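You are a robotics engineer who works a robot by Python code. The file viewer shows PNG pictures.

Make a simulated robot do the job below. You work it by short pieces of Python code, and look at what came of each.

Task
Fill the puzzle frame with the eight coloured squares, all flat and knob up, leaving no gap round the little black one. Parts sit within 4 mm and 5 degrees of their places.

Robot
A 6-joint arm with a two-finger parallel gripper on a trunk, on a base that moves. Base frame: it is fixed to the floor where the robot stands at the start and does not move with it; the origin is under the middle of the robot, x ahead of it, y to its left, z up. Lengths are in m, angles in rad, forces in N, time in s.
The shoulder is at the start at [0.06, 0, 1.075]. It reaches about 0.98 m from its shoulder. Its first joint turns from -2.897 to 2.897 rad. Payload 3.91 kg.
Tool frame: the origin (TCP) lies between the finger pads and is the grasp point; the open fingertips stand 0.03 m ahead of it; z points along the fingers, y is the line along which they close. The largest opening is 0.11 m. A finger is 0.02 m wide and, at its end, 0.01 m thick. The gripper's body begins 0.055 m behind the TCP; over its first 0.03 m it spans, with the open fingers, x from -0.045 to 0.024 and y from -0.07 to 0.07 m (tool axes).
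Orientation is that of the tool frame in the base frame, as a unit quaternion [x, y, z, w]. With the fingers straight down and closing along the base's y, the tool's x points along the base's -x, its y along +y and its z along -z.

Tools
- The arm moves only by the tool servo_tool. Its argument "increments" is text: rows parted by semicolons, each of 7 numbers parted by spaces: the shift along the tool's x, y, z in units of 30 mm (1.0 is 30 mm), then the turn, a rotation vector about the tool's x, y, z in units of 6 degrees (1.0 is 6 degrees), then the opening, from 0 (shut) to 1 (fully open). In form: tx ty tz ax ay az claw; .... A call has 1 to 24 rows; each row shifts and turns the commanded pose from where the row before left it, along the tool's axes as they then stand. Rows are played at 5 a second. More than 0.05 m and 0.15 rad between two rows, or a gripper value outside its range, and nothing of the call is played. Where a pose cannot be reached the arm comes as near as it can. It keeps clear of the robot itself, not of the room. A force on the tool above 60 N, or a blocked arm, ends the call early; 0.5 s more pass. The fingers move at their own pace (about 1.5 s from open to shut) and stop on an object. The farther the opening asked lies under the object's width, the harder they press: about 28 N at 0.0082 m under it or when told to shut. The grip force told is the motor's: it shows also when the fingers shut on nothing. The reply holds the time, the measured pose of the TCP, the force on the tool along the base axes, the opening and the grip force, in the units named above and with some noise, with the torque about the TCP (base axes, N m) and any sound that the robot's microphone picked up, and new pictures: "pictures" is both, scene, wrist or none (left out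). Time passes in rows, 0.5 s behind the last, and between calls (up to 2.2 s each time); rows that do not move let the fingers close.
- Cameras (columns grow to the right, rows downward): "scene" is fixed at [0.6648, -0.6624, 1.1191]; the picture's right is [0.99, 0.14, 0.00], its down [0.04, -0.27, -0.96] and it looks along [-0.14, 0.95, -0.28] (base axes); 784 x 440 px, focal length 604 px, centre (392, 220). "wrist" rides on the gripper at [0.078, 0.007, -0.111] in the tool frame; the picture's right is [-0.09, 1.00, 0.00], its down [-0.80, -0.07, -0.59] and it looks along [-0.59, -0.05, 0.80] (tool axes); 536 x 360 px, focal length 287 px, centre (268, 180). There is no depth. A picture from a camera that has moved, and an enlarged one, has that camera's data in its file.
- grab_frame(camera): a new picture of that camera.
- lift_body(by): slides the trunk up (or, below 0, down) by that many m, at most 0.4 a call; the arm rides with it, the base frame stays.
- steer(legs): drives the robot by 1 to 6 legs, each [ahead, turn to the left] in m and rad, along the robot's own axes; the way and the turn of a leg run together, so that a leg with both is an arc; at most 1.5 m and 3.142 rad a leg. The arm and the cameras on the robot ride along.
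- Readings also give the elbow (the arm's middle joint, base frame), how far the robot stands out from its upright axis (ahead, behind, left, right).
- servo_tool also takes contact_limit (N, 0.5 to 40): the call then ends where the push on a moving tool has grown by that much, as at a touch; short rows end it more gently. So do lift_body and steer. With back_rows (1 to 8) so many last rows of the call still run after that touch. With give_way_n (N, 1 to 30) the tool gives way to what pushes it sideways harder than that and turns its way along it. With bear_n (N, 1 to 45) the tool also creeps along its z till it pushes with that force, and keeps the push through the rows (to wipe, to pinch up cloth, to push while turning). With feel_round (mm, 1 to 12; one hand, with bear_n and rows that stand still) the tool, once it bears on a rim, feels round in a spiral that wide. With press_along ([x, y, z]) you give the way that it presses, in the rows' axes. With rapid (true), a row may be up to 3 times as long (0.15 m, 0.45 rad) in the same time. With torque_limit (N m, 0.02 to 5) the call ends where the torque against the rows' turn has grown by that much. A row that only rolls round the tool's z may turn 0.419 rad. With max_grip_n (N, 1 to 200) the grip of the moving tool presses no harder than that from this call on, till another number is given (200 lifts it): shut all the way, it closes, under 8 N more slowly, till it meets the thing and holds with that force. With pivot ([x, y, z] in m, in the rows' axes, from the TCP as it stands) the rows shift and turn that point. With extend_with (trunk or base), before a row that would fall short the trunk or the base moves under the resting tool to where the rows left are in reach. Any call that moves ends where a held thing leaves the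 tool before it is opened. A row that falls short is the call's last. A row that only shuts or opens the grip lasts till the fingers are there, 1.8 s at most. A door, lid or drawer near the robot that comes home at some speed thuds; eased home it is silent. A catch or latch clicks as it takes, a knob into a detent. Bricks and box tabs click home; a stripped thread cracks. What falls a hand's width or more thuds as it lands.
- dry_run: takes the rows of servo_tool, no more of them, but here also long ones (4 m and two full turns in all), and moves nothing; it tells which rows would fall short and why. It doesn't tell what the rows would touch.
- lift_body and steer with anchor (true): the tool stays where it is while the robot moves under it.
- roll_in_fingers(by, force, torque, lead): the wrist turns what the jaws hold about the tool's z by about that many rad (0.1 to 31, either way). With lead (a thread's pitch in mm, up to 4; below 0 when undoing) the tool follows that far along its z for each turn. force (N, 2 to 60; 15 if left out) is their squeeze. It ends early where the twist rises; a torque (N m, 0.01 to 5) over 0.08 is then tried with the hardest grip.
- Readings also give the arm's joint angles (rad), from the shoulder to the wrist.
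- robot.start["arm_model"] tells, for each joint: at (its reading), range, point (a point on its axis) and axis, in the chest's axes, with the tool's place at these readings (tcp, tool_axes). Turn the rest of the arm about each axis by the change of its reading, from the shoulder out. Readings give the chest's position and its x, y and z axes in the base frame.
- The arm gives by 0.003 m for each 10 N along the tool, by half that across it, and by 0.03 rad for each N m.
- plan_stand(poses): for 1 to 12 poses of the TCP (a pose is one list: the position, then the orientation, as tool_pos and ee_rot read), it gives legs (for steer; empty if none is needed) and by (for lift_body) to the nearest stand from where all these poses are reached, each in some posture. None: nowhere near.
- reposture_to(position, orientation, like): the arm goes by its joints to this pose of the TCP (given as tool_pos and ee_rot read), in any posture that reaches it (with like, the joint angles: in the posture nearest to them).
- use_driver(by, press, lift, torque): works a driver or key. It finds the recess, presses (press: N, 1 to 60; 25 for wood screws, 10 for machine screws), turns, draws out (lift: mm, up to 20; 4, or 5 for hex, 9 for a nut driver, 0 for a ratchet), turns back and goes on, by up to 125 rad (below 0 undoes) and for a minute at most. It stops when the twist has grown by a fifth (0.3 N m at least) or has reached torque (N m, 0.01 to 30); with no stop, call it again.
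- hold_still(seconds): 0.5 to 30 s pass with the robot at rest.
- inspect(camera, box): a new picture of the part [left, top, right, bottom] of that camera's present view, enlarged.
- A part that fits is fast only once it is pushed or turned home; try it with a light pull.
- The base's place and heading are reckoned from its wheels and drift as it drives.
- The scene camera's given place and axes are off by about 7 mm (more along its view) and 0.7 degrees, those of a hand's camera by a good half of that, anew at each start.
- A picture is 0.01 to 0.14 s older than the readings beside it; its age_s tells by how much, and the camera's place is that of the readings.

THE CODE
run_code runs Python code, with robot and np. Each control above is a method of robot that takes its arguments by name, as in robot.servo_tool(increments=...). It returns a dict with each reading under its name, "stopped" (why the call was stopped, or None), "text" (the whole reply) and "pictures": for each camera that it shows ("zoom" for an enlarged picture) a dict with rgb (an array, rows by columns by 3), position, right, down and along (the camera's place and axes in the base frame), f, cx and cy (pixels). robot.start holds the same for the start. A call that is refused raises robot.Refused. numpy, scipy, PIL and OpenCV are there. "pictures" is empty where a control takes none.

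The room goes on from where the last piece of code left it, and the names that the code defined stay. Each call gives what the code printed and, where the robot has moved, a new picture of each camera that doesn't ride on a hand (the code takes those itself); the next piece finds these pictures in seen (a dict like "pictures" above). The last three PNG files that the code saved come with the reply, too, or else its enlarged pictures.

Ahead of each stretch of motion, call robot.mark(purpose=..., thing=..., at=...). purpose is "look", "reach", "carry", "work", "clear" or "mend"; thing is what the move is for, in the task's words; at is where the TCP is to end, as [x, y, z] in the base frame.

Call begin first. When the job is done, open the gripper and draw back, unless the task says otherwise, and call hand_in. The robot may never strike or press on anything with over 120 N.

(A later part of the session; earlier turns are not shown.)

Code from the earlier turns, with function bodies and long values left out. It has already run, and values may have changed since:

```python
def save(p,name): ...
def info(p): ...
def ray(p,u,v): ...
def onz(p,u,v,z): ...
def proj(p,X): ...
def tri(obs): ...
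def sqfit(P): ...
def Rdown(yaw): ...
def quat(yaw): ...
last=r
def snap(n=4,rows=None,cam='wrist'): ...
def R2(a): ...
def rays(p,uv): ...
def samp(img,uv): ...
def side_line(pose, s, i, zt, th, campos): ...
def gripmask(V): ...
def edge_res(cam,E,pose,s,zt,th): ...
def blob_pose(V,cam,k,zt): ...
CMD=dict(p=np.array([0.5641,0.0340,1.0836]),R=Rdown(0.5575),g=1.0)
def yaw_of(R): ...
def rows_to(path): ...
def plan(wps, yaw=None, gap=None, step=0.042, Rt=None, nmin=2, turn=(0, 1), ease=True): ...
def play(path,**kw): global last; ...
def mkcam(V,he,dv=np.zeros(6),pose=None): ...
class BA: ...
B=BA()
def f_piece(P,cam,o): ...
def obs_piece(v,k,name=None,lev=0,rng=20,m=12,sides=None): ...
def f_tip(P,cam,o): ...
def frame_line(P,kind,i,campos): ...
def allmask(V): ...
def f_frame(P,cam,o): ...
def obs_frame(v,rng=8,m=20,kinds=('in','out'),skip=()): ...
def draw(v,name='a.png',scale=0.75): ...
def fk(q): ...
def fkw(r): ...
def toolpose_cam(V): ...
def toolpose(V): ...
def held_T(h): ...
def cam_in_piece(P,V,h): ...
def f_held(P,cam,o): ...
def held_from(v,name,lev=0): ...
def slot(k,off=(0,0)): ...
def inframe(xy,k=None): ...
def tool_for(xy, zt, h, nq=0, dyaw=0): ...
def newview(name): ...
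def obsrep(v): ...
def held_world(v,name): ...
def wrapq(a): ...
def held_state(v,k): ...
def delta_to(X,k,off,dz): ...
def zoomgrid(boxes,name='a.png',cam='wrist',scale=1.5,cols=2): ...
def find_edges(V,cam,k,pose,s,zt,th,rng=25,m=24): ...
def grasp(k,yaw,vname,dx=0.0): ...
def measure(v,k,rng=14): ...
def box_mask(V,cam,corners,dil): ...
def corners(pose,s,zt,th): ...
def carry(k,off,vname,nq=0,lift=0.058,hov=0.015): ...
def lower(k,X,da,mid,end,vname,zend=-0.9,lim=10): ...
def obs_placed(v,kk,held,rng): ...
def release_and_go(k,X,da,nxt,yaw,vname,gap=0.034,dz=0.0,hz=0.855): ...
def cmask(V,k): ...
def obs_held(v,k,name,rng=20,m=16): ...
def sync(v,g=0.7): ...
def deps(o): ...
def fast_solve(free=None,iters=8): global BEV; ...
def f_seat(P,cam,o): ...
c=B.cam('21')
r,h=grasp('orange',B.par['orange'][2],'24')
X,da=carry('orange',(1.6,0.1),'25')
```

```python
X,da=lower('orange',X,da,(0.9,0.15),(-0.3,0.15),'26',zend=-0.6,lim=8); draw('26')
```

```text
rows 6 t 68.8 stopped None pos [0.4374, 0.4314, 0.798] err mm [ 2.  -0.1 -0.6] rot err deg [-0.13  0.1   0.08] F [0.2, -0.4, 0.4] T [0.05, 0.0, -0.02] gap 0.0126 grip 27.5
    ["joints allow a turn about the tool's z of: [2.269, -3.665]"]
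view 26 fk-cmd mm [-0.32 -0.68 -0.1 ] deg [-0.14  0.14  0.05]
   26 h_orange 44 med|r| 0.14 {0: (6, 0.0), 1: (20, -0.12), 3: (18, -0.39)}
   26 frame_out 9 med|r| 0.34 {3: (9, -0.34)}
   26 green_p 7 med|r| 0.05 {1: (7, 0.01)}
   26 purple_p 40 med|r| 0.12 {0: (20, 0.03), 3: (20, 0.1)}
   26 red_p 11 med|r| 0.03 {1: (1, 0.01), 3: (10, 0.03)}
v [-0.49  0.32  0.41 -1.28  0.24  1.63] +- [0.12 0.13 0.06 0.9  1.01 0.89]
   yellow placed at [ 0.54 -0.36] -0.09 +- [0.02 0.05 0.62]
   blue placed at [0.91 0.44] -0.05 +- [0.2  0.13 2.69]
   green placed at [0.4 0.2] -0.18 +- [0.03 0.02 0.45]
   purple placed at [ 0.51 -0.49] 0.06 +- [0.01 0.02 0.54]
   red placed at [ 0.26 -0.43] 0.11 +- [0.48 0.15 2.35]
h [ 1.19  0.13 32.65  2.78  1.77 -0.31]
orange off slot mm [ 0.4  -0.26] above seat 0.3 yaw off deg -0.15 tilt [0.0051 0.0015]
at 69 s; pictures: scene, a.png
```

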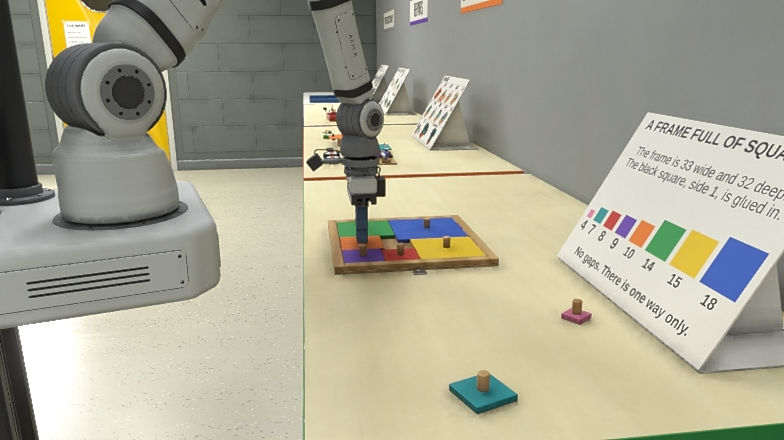

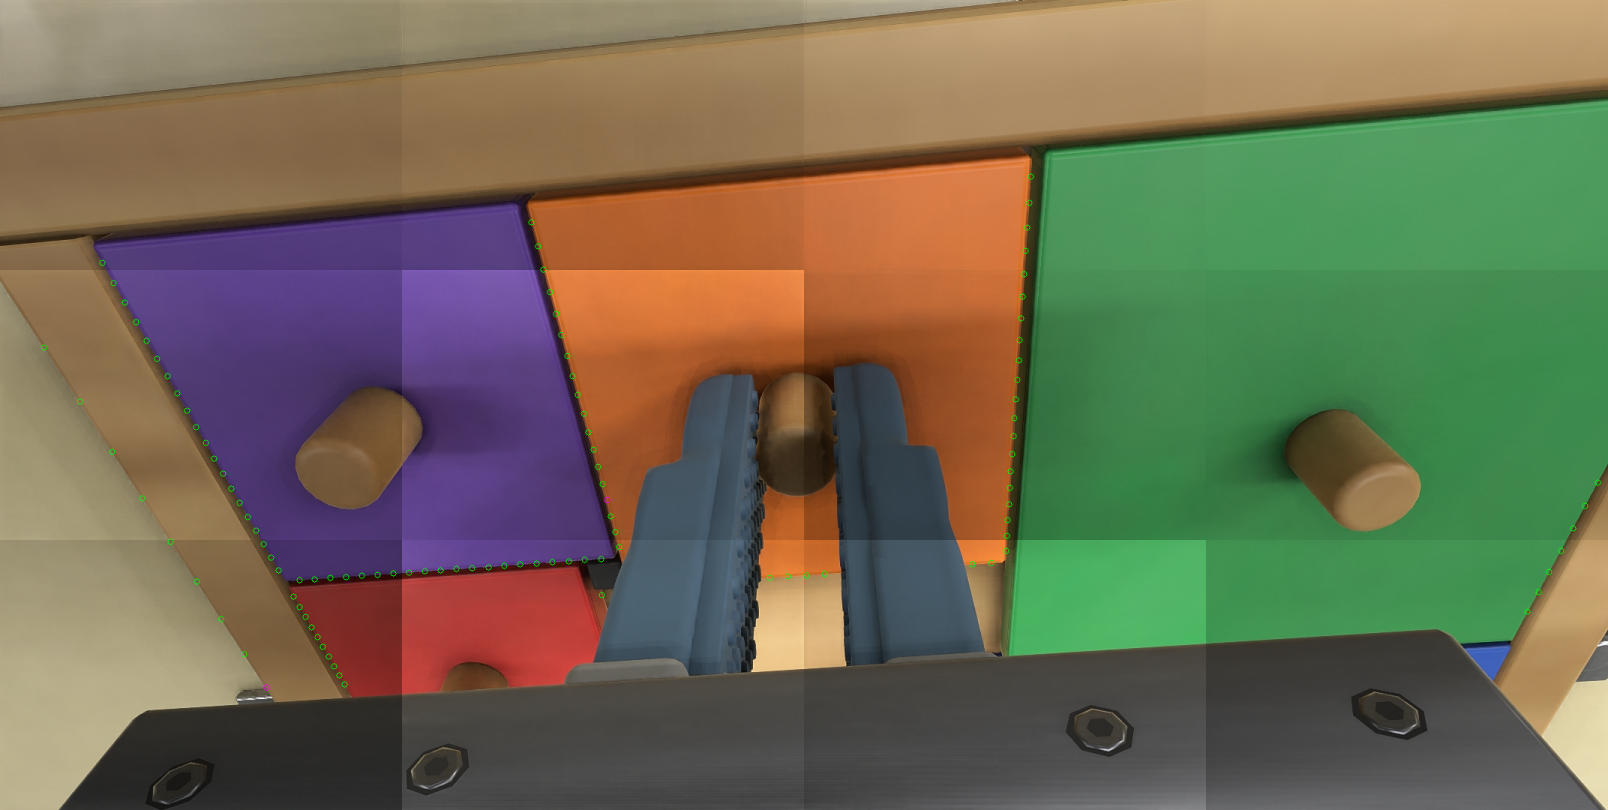

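```python
release_and_go('orange',X,da,'teal',B.par['teal'][2],'27',hz=0.85); draw('27')
```

```text
rows 1 t 69.3 stopped None pos [0.4374, 0.4314, 0.7977] err mm [ 2.  -0.1 -0.9] rot err deg [-0.13  0.1   0.08] F [0.1, -0.1, -0.2] T [-0.02, 0.02, -0.01] gap 0.0333 grip 0.1
    ['mean force: [0.16, 0.15, 0.66]', "joints allow a turn about the tool's z of: [2.269, -3.665]"]
rows 15 t 72.7 stopped None pos [0.6564, -0.0668, 0.8491] err mm [ 0.5 -2.  -0.9] rot err deg [-0.07 -0.14  0.12] F [0.6, -0.6, -0.6] T [0.06, 0.01, -0.01] gap 0.0333 grip 0.0
    ["joints allow a turn about the tool's z of: [3.84, -2.094]"]
view 27 fk-cmd mm [-0.15 -0.32  0.19] deg [-0.07 -0.26  0.11]
   27 teal 49 med|r| 0.08 {0: (14, -0.07), 1: (9, 0.1), 2: (16, -0.06), 3: (10, 0.1)}
teal [ 0.6656 -0.0577  0.6324] v [-0.54  0.47 -0.28  0.69  0.09  0.24]
at 73 s; pictures: scene, a.png
```

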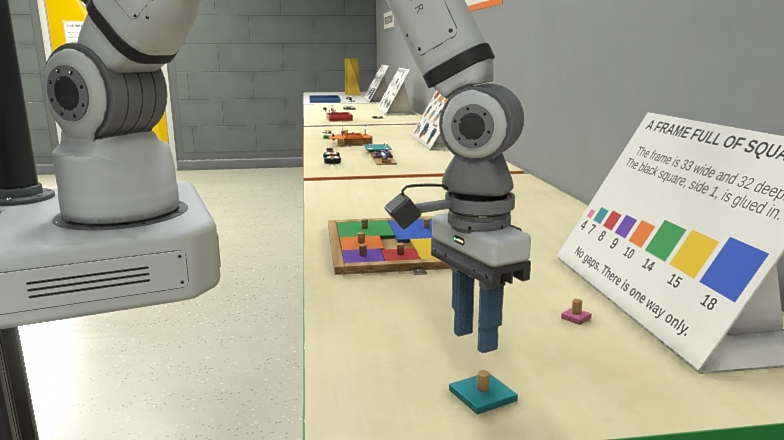

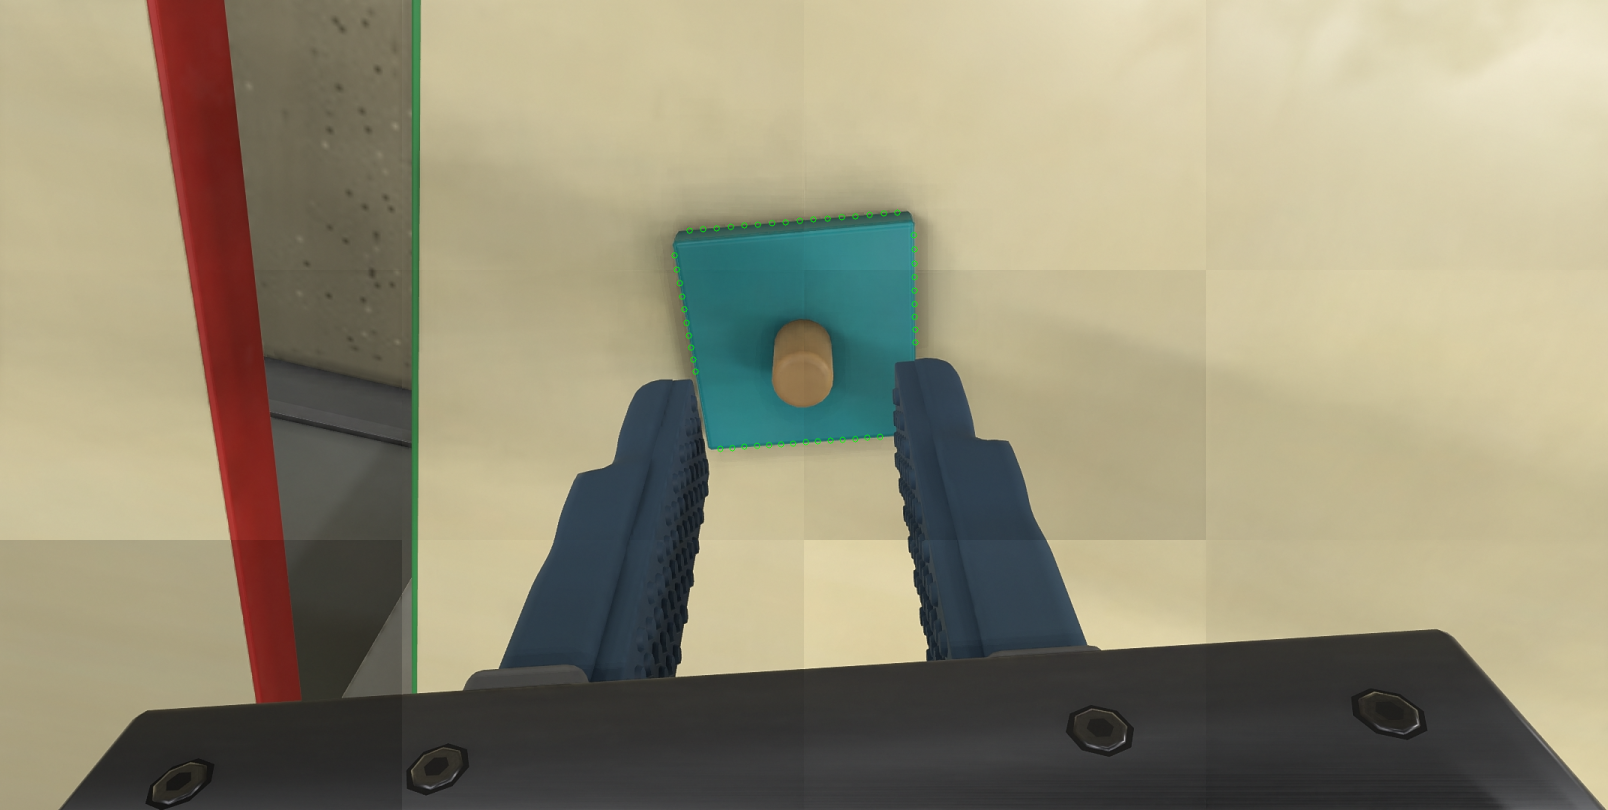

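```python
sync('27')
r,h=grasp('teal',B.par['teal'][2],'28')
assert 0.011<r['finger_gap']<0.015 and abs(h[0])<0.004
X,da=carry('teal',(0.5,0.0),'29'); draw('29')
```

```text
sync mm [-0.69  0.15 -0.09]
rows 7 t 74.8 stopped None pos [0.6674, -0.0578, 0.7914] err mm [ 1.8 -0.1 -2. ] rot err deg [-0.22 -0.07  0.02] F [-0.2, -0.2, 0.8] T [0.02, 0.04, -0.04] gap 0.0125 grip 28.4
    ['mean force: [-0.18, -0.16, 0.08]', "joints allow a turn about the tool's z of: [3.84, -2.094]"]
view 28 fk-cmd mm [ 0.58  1.39 -1.37] deg [-0.11 -0.19  0.1 ]
   28 teal_g 67 med|r| 0.13 {0: (7, -0.49), 1: (20, 0.1), 2: (24, -0.05), 3: (16, 0.14)}
moved by grip mm [-0.31  0.71  0.62] held [ 0.0012  0.0001  0.0322  0.0037  0.0031 -0.0011]
target [0.5055 0.431  0.7981] 16.241660521826972 from yaw 36.23422431188676
rows 17 t 78.6 stopped None pos [0.506, 0.4306, 0.811] err mm [ 0.5 -0.4 -2.1] rot err deg [ 0.1   0.13 -0.03] F [-0.1, -0.4, -0.7] T [-0.03, 0.02, 0.02] gap 0.0125 grip 28.1
    ["joints allow a turn about the tool's z of: [2.443, -3.491]"]
view 29 fk-cmd mm [-0.32  0.32 -0.65] deg [ 0.12 -0.01  0.01]
   29 h_teal 35 med|r| 0.20 {0: (6, 0.01), 1: (16, 0.02), 3: (13, 0.1)}
   29 frame_out 14 med|r| 0.43 {3: (14, -0.4)}
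   29 yellow_p 8 med|r| 0.24 {3: (8, 0.24)}
   29 blue_p 7 med|r| 0.19 {1: (4, -0.15), 2: (3, -0.3)}
   29 green_p 17 med|r| 0.08 {0: (17, -0.08)}
   29 purple_p 29 med|r| 0.07 {0: (20, -0.0), 3: (9, -0.0)}
   29 red_p 40 med|r| 0.07 {0: (17, 0.0), 1: (3, -2.17), 3: (20, 0.01)}
   29 orange_p 32 med|r| 0.18 {0: (16, 0.02), 1: (7, 0.25), 3: (9, 0.16)}
v [ 0.03  0.01 -0.1   0.31  0.15 -1.65] +- [0.05 0.1  0.07 0.76 0.72 0.34]
   yellow placed at [ 0.54 -0.39] -0.09 +- [0.02 0.04 0.61]
   blue placed at [1.05 0.3 ] -0.17 +- [0.17 0.11 2.33]
   green placed at [0.39 0.2 ] -0.17 +- [0.02 0.02 0.42]
   purple placed at [ 0.51 -0.49] 0.06 +- [0.01 0.01 0.44]
   red placed at [ 0.64 -0.44] 0.08 +- [0.06 0.03 1.08]
   orange placed at [ 0.59 -0.56] -0.22 +- [0.04 0.08 0.99]
h [ 1.46  0.14 31.76  3.44  1.16 -0.67]
teal off slot mm [0.09 0.46] above seat 14.68 yaw off deg -0.06 tilt [ 0.0021 -0.0054]
at 79 s; pictures: scene, a.png
```

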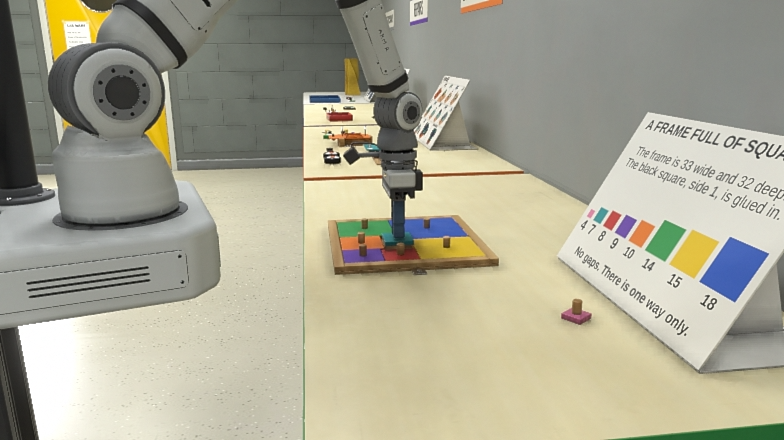

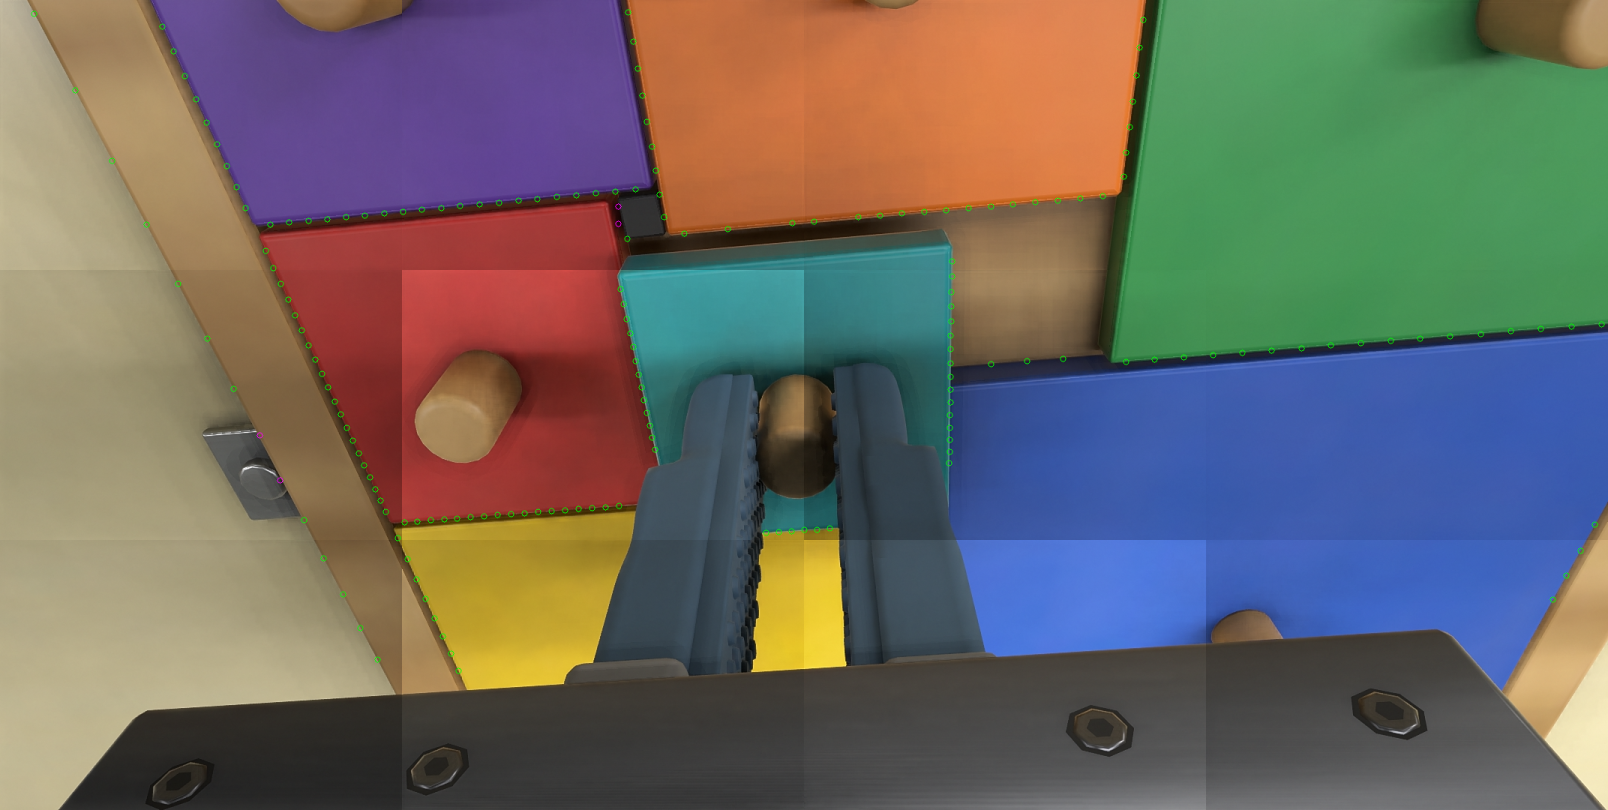

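```python
X,da=lower('teal',X,da,(0.3,0.0),(0.0,-0.3),'30',zend=-0.6,lim=8); draw('30')
```

```text
rows 6 t 80.1 stopped None pos [0.5064, 0.4293, 0.797] err mm [ 0.8 -1.  -0.8] rot err deg [ 0.1   0.13 -0.09] F [-1.0, 0.3, 3.3] T [-0.08, -0.01, -0.03] gap 0.0125 grip 28.1
    ["joints allow a turn about the tool's z of: [2.443, -3.491]"]
view 30 fk-cmd mm [-0.8   0.5   0.62] deg [ 0.1  -0.03 -0.11]
   30 h_teal 36 med|r| 0.20 {0: (6, 0.08), 1: (17, -0.13), 3: (13, -0.23)}
   30 frame_out 12 med|r| 0.41 {3: (12, -0.41)}
   30 yellow_p 6 med|r| 0.21 {3: (6, 0.21)}
   30 blue_p 4 med|r| 0.14 {2: (4, -0.14)}
   30 green_p 15 med|r| 0.05 {0: (15, -0.05)}
   30 purple_p 30 med|r| 0.09 {0: (20, 0.02), 3: (10, 0.09)}
   30 red_p 38 med|r| 0.08 {0: (18, -0.04), 3: (20, 0.02)}
   30 orange_p 24 med|r| 0.16 {0: (8, 0.01), 1: (7, 0.15), 3: (9, 0.16)}
v [ 0.3  -0.55 -0.1  -0.84  0.12 -0.6 ] +- [0.04 0.04 0.05 0.64 0.6  0.33]
   yellow placed at [ 0.54 -0.41] -0.09 +- [0.02 0.04 0.61]
   blue placed at [1.05 0.31] -0.16 +- [0.12 0.08 1.66]
   green placed at [0.38 0.2 ] -0.17 +- [0.02 0.02 0.39]
   purple placed at [ 0.51 -0.49] 0.05 +- [0.01 0.01 0.4 ]
   red placed at [ 0.64 -0.44] 0.07 +- [0.03 0.02 0.79]
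   orange placed at [ 0.59 -0.56] -0.22 +- [0.02 0.03 0.82]
h [ 1.31  0.16 31.97  3.84  0.94  0.36]
teal off slot mm [-0.17 -0.62] above seat 0.46 yaw off deg -0.0 tilt [ 0.0016 -0.0043]
at 80 s; pictures: scene, a.png
```

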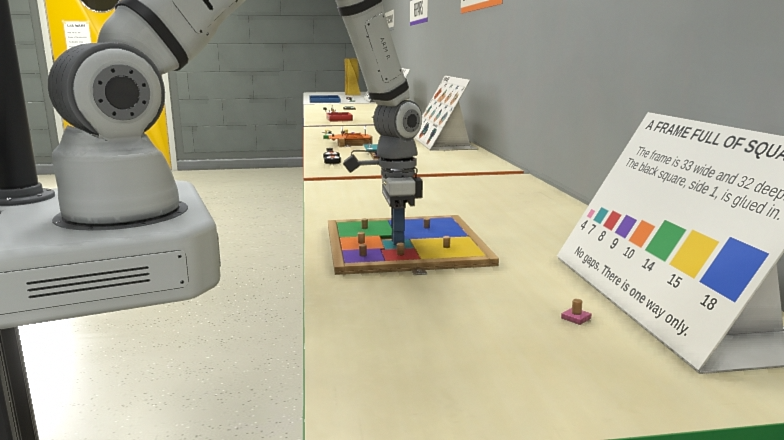

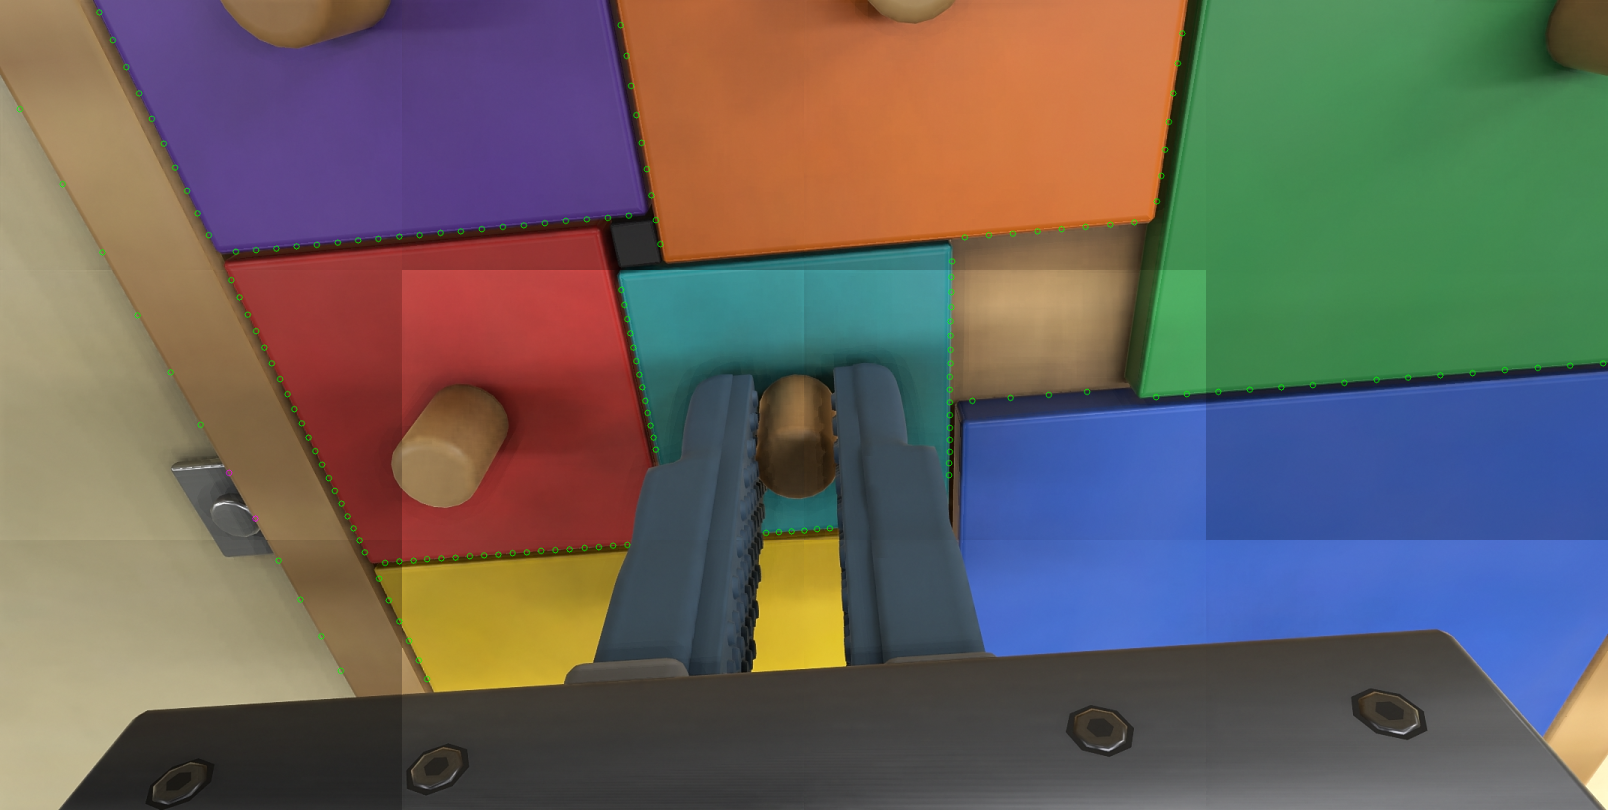

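```python
B.par['pink'][2]+=np.pi/2; B.prior['pink'][0][2]+=np.pi/2
for o in B.obs:
    if o['name']=='pink': o['E'][:,0]=(o['E'][:,0]-1)%4
release_and_go('teal',X,da,'pink',B.par['pink'][2],'31',hz=0.85); draw('31')
```

```text
rows 1 t 80.9 stopped None pos [0.5063, 0.429, 0.796] err mm [ 0.7 -1.3 -1.8] rot err deg [ 0.    0.   -0.09] F [0.5, 0.5, 0.0] T [-0.03, 0.05, 0.02] gap 0.0335 grip 0.0
    ['mean force: [0.17, 0.34, 1.03]', "joints allow a turn about the tool's z of: [2.443, -3.491]"]
rows 12 t 83.7 stopped None pos [0.7939, 0.1532, 0.8482] err mm [ 2.7 -1.2 -1.8] rot err deg [ 0.05 -0.1   0.47] F [-0.5, 0.5, 0.0] T [0.03, 0.02, 0.0] gap 0.0335 grip 0.0
    ["joints allow a turn about the tool's z of: [3.665, -2.269]"]
view 31 fk-cmd mm [ 0.81  0.99 -0.45] deg [ 0.11 -0.19  0.33]
   31 pink 57 med|r| 0.20 {0: (9, -0.11), 1: (16, 0.3), 2: (16, -0.06), 3: (16, 0.28)}
pink [0.7987 0.1639 0.9014] v [ 0.17  0.21 -1.55  0.27 -0.1   0.13]
at 84 s; pictures: scene, a.png
```

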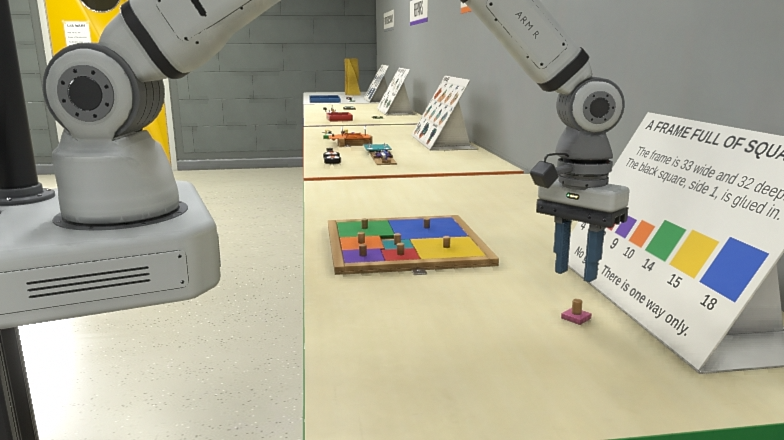

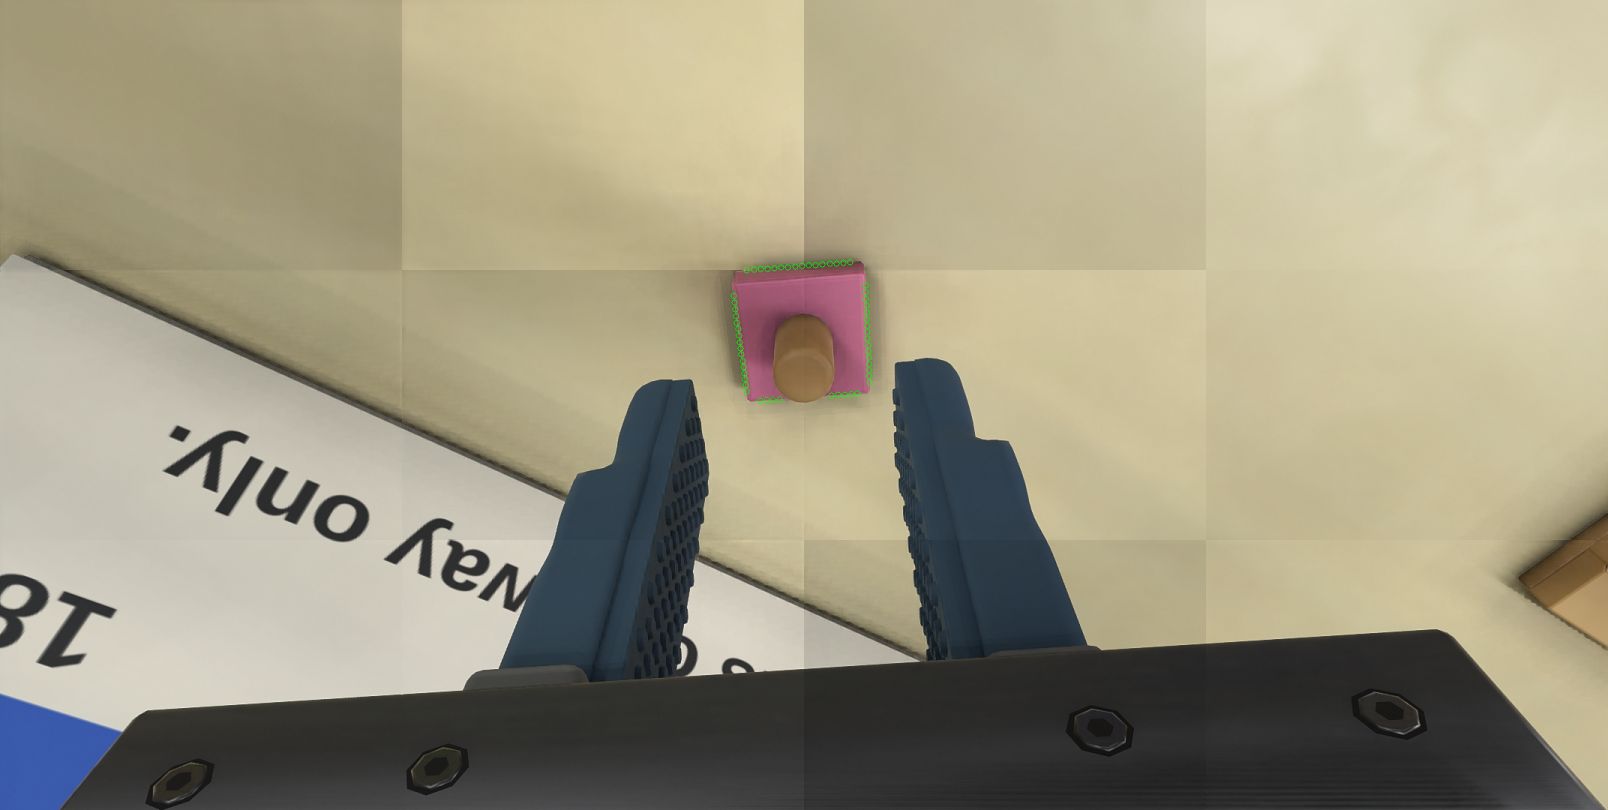

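```python
c=B.cam('31'); e1=onz(c,20,340,0.752); e2=onz(c,1226,880,0.752); n=np.array([0.9605,0.278,0])
print('card foot beyond pink',(e1@n-B.par['pink'][:2]@n[:2]),(e2@n-B.par['pink'][:2]@n[:2]))
assert e1@n-B.par['pink'][:2]@n[:2]>0.065
CMD['p']=CMD['p']+[0.0007,0.0008,-0.0006]
r,h=grasp('pink',B.par['pink'][2],'32')
assert 0.011<r['finger_gap']<0.015 and abs(h[0])<0.004
draw('32','b.png')
X,da=carry('pink',(0.6,-0.2),'33'); draw('33')
```

```text
card foot beyond pink 0.08013251841862246 0.07946883255025328
rows 7 t 85.8 stopped None pos [0.7988, 0.1624, 0.792] err mm [ 0.1 -1.5 -1.4] rot err deg [ 0.05 -0.1   0.2 ] F [0.0, -0.8, 1.2] T [-0.01, 0.0, -0.01] gap 0.0127 grip 28.2
    ['mean force: [-0.16, 0.07, -0.16]', "joints allow a turn about the tool's z of: [3.665, -2.269]"]
view 32 fk-cmd mm [-0.58 -0.19 -0.18] deg [ 0.03 -0.15  0.23]
   32 pink_g 32 med|r| 0.07 {1: (4, 0.21), 2: (24, 0.01), 3: (4, 0.27)}
moved by grip mm [-0.93 -0.43 -4.9 ] held [ 0.0005  0.0002  0.0324  0.0017  0.0021 -0.0089]
target [0.4812 0.4695 0.7983] 16.687143725785713 from yaw 51.64646766870824
rows 15 t 89.4 stopped None pos [0.4797, 0.4668, 0.8115] err mm [-1.5 -2.7 -1.8] rot err deg [-0.13  0.1   0.11] F [0.5, -0.1, -0.7] T [0.0, 0.01, -0.01] gap 0.0127 grip 28.3
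    ["joints allow a turn about the tool's z of: [2.269, -3.665]"]
view 33 fk-cmd mm [-1.62 -0.91  0.03] deg [ 0.03 -0.02  0.18]
   33 h_pink 6 med|r| 0.48 {1: (3, 0.47), 3: (3, 0.48)}
   33 frame_out 17 med|r| 0.52 {1: (8, 0.21), 3: (9, -0.67)}
   33 yellow_p 6 med|r| 0.07 {3: (6, -0.02)}
   33 blue_p 13 med|r| 0.43 {1: (8, 0.34), 3: (5, 0.27)}
   33 green_p 34 med|r| 0.27 {0: (19, 0.13), 1: (12, -0.41), 3: (3, -4.18)}
   33 purple_p 26 med|r| 0.04 {0: (20, -0.0), 3: (6, 0.0)}
   33 red_p 40 med|r| 0.03 {0: (20, -0.01), 3: (20, 0.0)}
   33 orange_p 42 med|r| 0.36 {0: (17, -0.07), 1: (12, 0.42), 3: (13, 0.4)}
   33 teal_p 30 med|r| 0.06 {0: (10, 0.07), 3: (20, -0.01)}
v [-0.2  -1.14 -0.47 -0.9   1.4   0.07] +- [0.03 0.03 0.03 0.3  0.53 0.21]
   yellow placed at [ 0.54 -0.41] -0.09 +- [0.02 0.04 0.61]
   blue placed at [1.03 0.36] -0.14 +- [0.1  0.05 1.37]
   green placed at [0.39 0.19] -0.18 +- [0.02 0.02 0.36]
   purple placed at [ 0.51 -0.49] 0.05 +- [0.01 0.01 0.38]
   red placed at [ 0.64 -0.44] 0.06 +- [0.02 0.02 0.68]
   orange placed at [ 0.58 -0.56] -0.19 +- [0.02 0.02 0.57]
   teal placed at [ 0.16 -0.83] -0.1 +- [0.05 0.03 1.58]
h [ 0.52  0.21 31.94  1.39  2.6  -8.93]
pink off slot mm [-1.74 -1.67] above seat 15.01 yaw off deg 0.18 tilt [ 0.0039 -0.0002]
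at 89 s; pictures: scene, b.png, a.png
```

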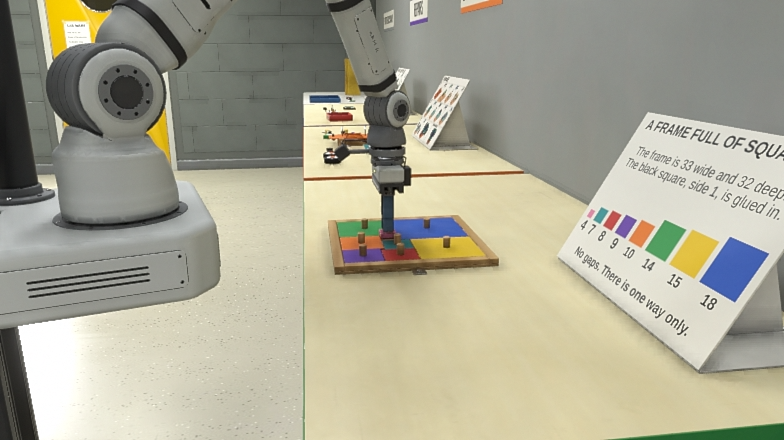

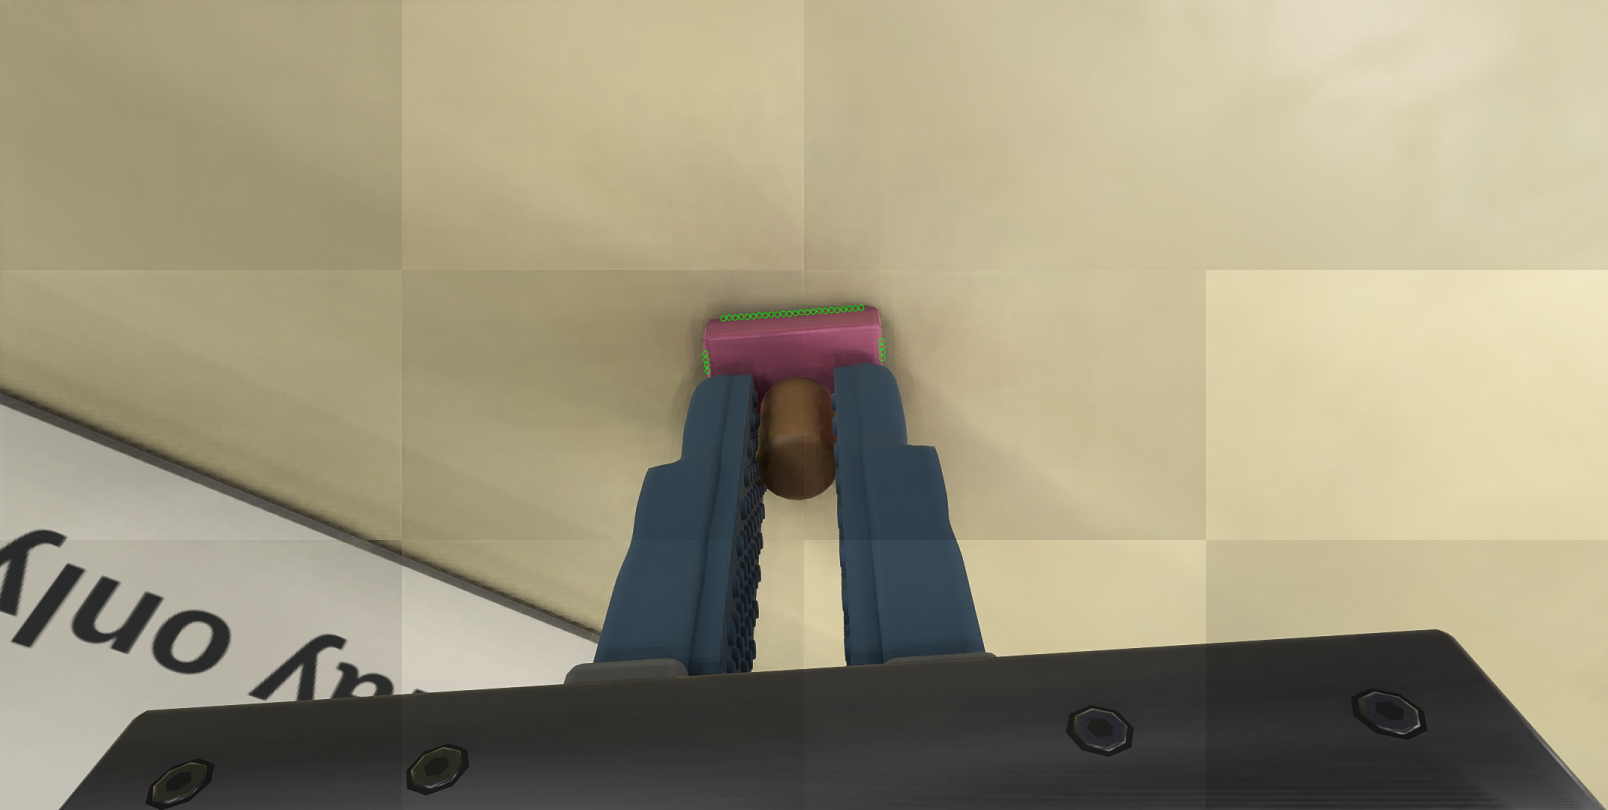

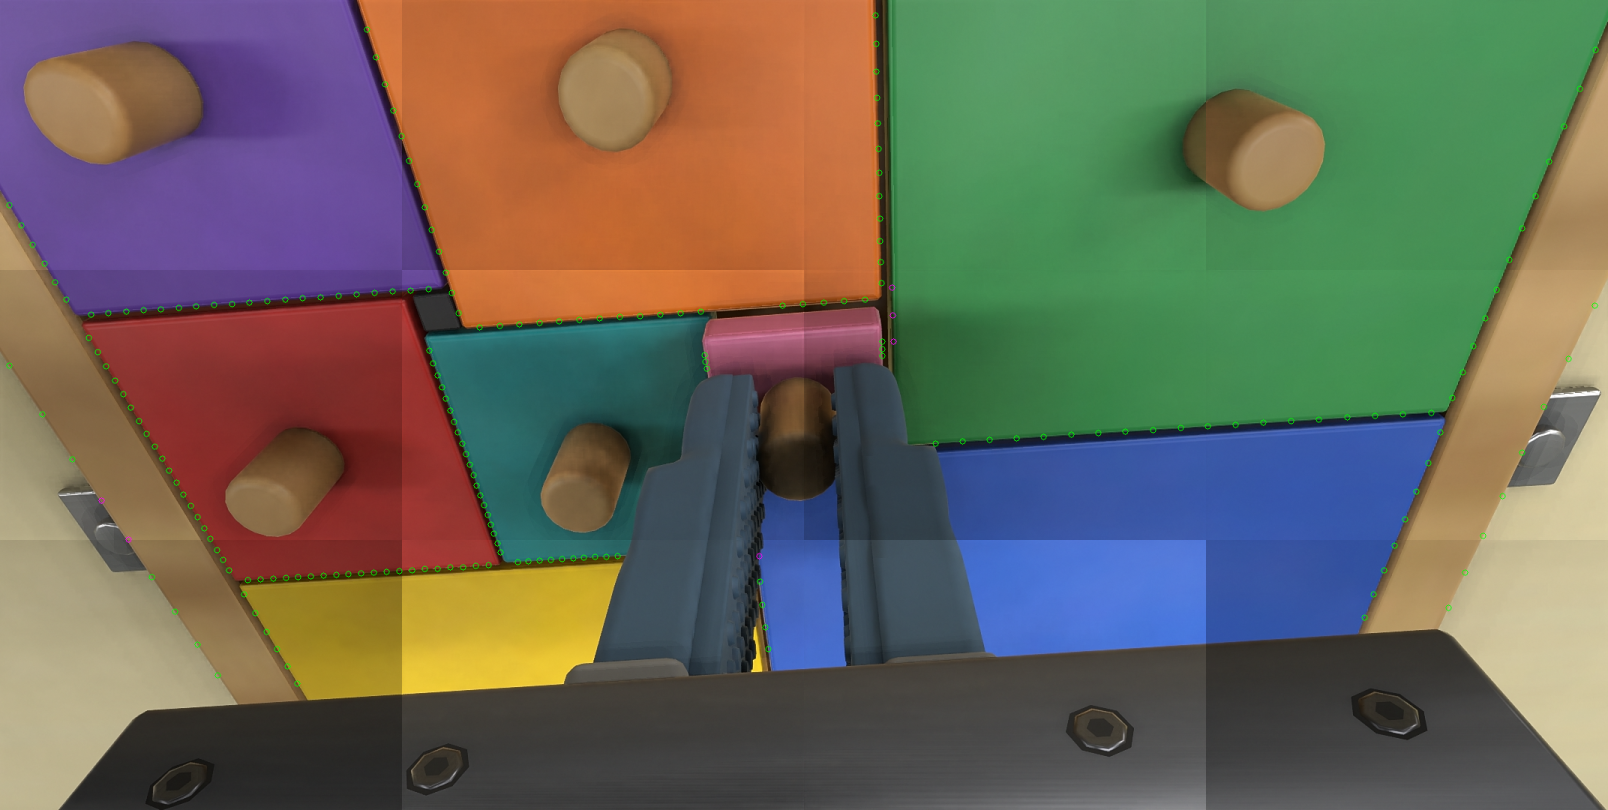

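```python
X,da=lower('pink',X,da,(0.45,-0.4),(0.4,-0.4),'34',zend=-0.5,lim=8); draw('34')
```

```text
rows 6 t 90.7 stopped stopped in row 4: the force on the tool changed by as much as was asked; the commanded pose now lies on the row's line, as far along as the tool got pos [0.4824, 0.4711, 0.8057] err mm [-0.5 -0.2  7.9] rot err deg [-0.15  0.21  0.29] F [-2.3, -0.1, 0.1] T [0.01, 0.08, -0.04] gap 0.0127 grip 27.9
    ["joints allow a turn about the tool's z of: [2.269, -3.665]", "stopped in row 4: the force on the tool changed by as much as was asked; the commanded pose now lies on the row's line, as far along as the tool got"]
view 34 fk-cmd mm [-1.79 -0.29  8.96] deg [-0.17  0.19  0.38]
   34 h_pink 6 med|r| 0.11 {1: (3, 0.11), 3: (3, 0.28)}
   34 frame_out 14 med|r| 0.46 {1: (7, -0.15), 3: (7, -0.52)}
   34 yellow_p 6 med|r| 0.10 {3: (6, 0.1)}
   34 blue_p 10 med|r| 0.18 {1: (8, 0.06), 3: (2, -0.14)}
   34 green_p 30 med|r| 0.12 {0: (18, 0.05), 1: (11, -0.1), 3: (1, -3.8)}
   34 purple_p 22 med|r| 0.07 {0: (20, -0.05), 3: (2, -0.12)}
   34 red_p 40 med|r| 0.06 {0: (20, -0.02), 3: (20, -0.02)}
   34 orange_p 37 med|r| 0.19 {0: (13, 0.02), 1: (11, 0.26), 3: (13, 0.32)}
   34 teal_p 32 med|r| 0.08 {0: (11, 0.05), 1: (1, -6.72), 3: (20, -0.04)}
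v [ 0.4  -0.27  0.35  1.92 -0.84 -1.2 ] +- [0.03 0.03 0.02 0.29 0.52 0.19]
   yellow placed at [ 0.54 -0.41] -0.09 +- [0.02 0.04 0.61]
   blue placed at [0.98 0.4 ] -0.1 +- [0.09 0.04 1.21]
   green placed at [0.39 0.19] -0.17 +- [0.01 0.02 0.32]
   purple placed at [ 0.51 -0.49] 0.05 +- [0.01 0.01 0.36]
   red placed at [ 0.64 -0.44] 0.06 +- [0.02 0.01 0.61]
   orange placed at [ 0.58 -0.57] -0.2 +- [0.01 0.01 0.47]
   teal placed at [ 0.17 -0.83] -0.11 +- [0.03 0.02 1.13]
h [  0.52   0.16  31.82   1.32   2.72 -12.13]
pink off slot mm [1.18 0.86] above seat 9.36 yaw off deg -0.06 tilt [0.0054 0.0006]
at 91 s; pictures: scene, a.png
```

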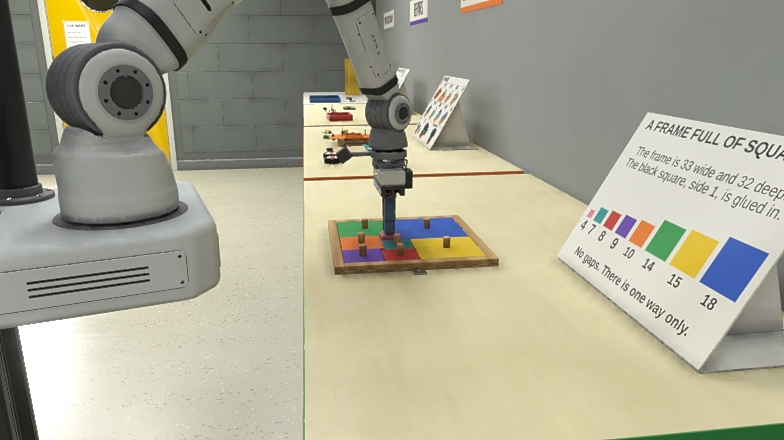

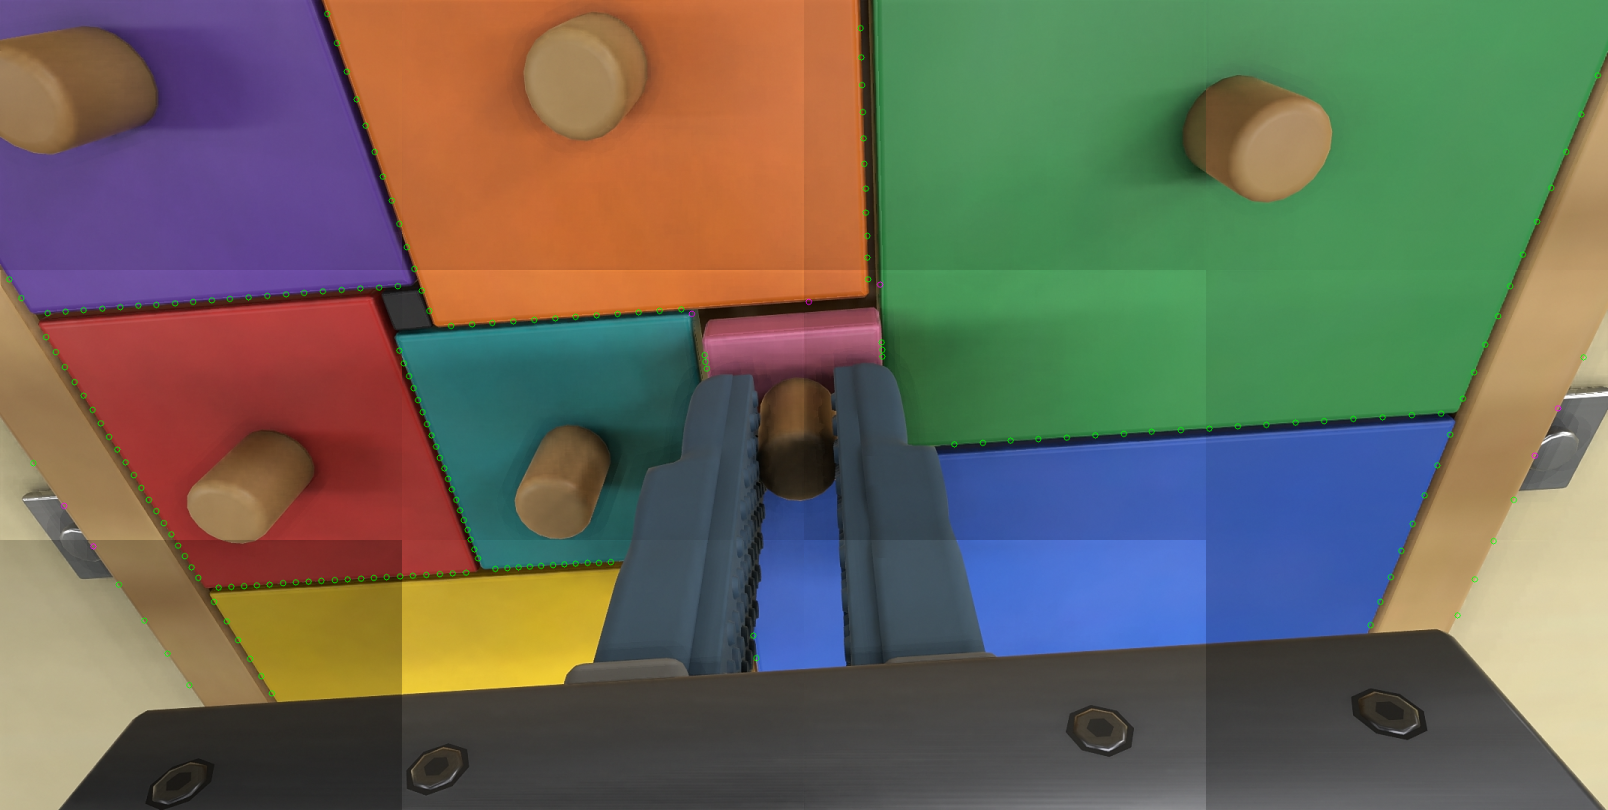

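```python
zz=zoomgrid([[220,85,310,145]],cols=1,scale=2.5)
p=robot.inspect(camera='scene',box=[355,210,425,260])['pictures']['zoom']; save(p,'b.png'); print(last['text'])
```

```text
clock: 90.7
tool_pos: [0.4824, 0.4711, 0.8057]
ee_rot: [-0.146, 0.989, -0.001, -0.002]
ft_force: [-2.3, -0.1, 0.1]
torque: [0.01, 0.08, -0.04]
finger_gap: 0.0127
gripper_force: 27.9
joint angles: [-0.391, 0.799, 0.0, 1.888, 0.002, 0.459, 0.651]
elbow: [0.3691, 0.3096, 1.3292]
joints allow a turn about the tool's z of: [2.269, -3.665]
trunk travel left (down, up): [-0.5, 0.11]
robot x, y, heading: [0.1365, 0.0261, 0.559]
stands out: [0.588, 0.26, 0.263, 0.263]
chest position: [0.1334, 0.0264, 1.0755]
chest axes: [[0.8492, 0.5281, -0.0001], [-0.5281, 0.8492, -0.0001], [0.0, 0.0002, 1.0]]
stopped in row 4: the force on the tool changed by as much as was asked; the commanded pose now lies on the row's line, as far along as the tool got
at 91 s; pictures: a.png, b.png
```

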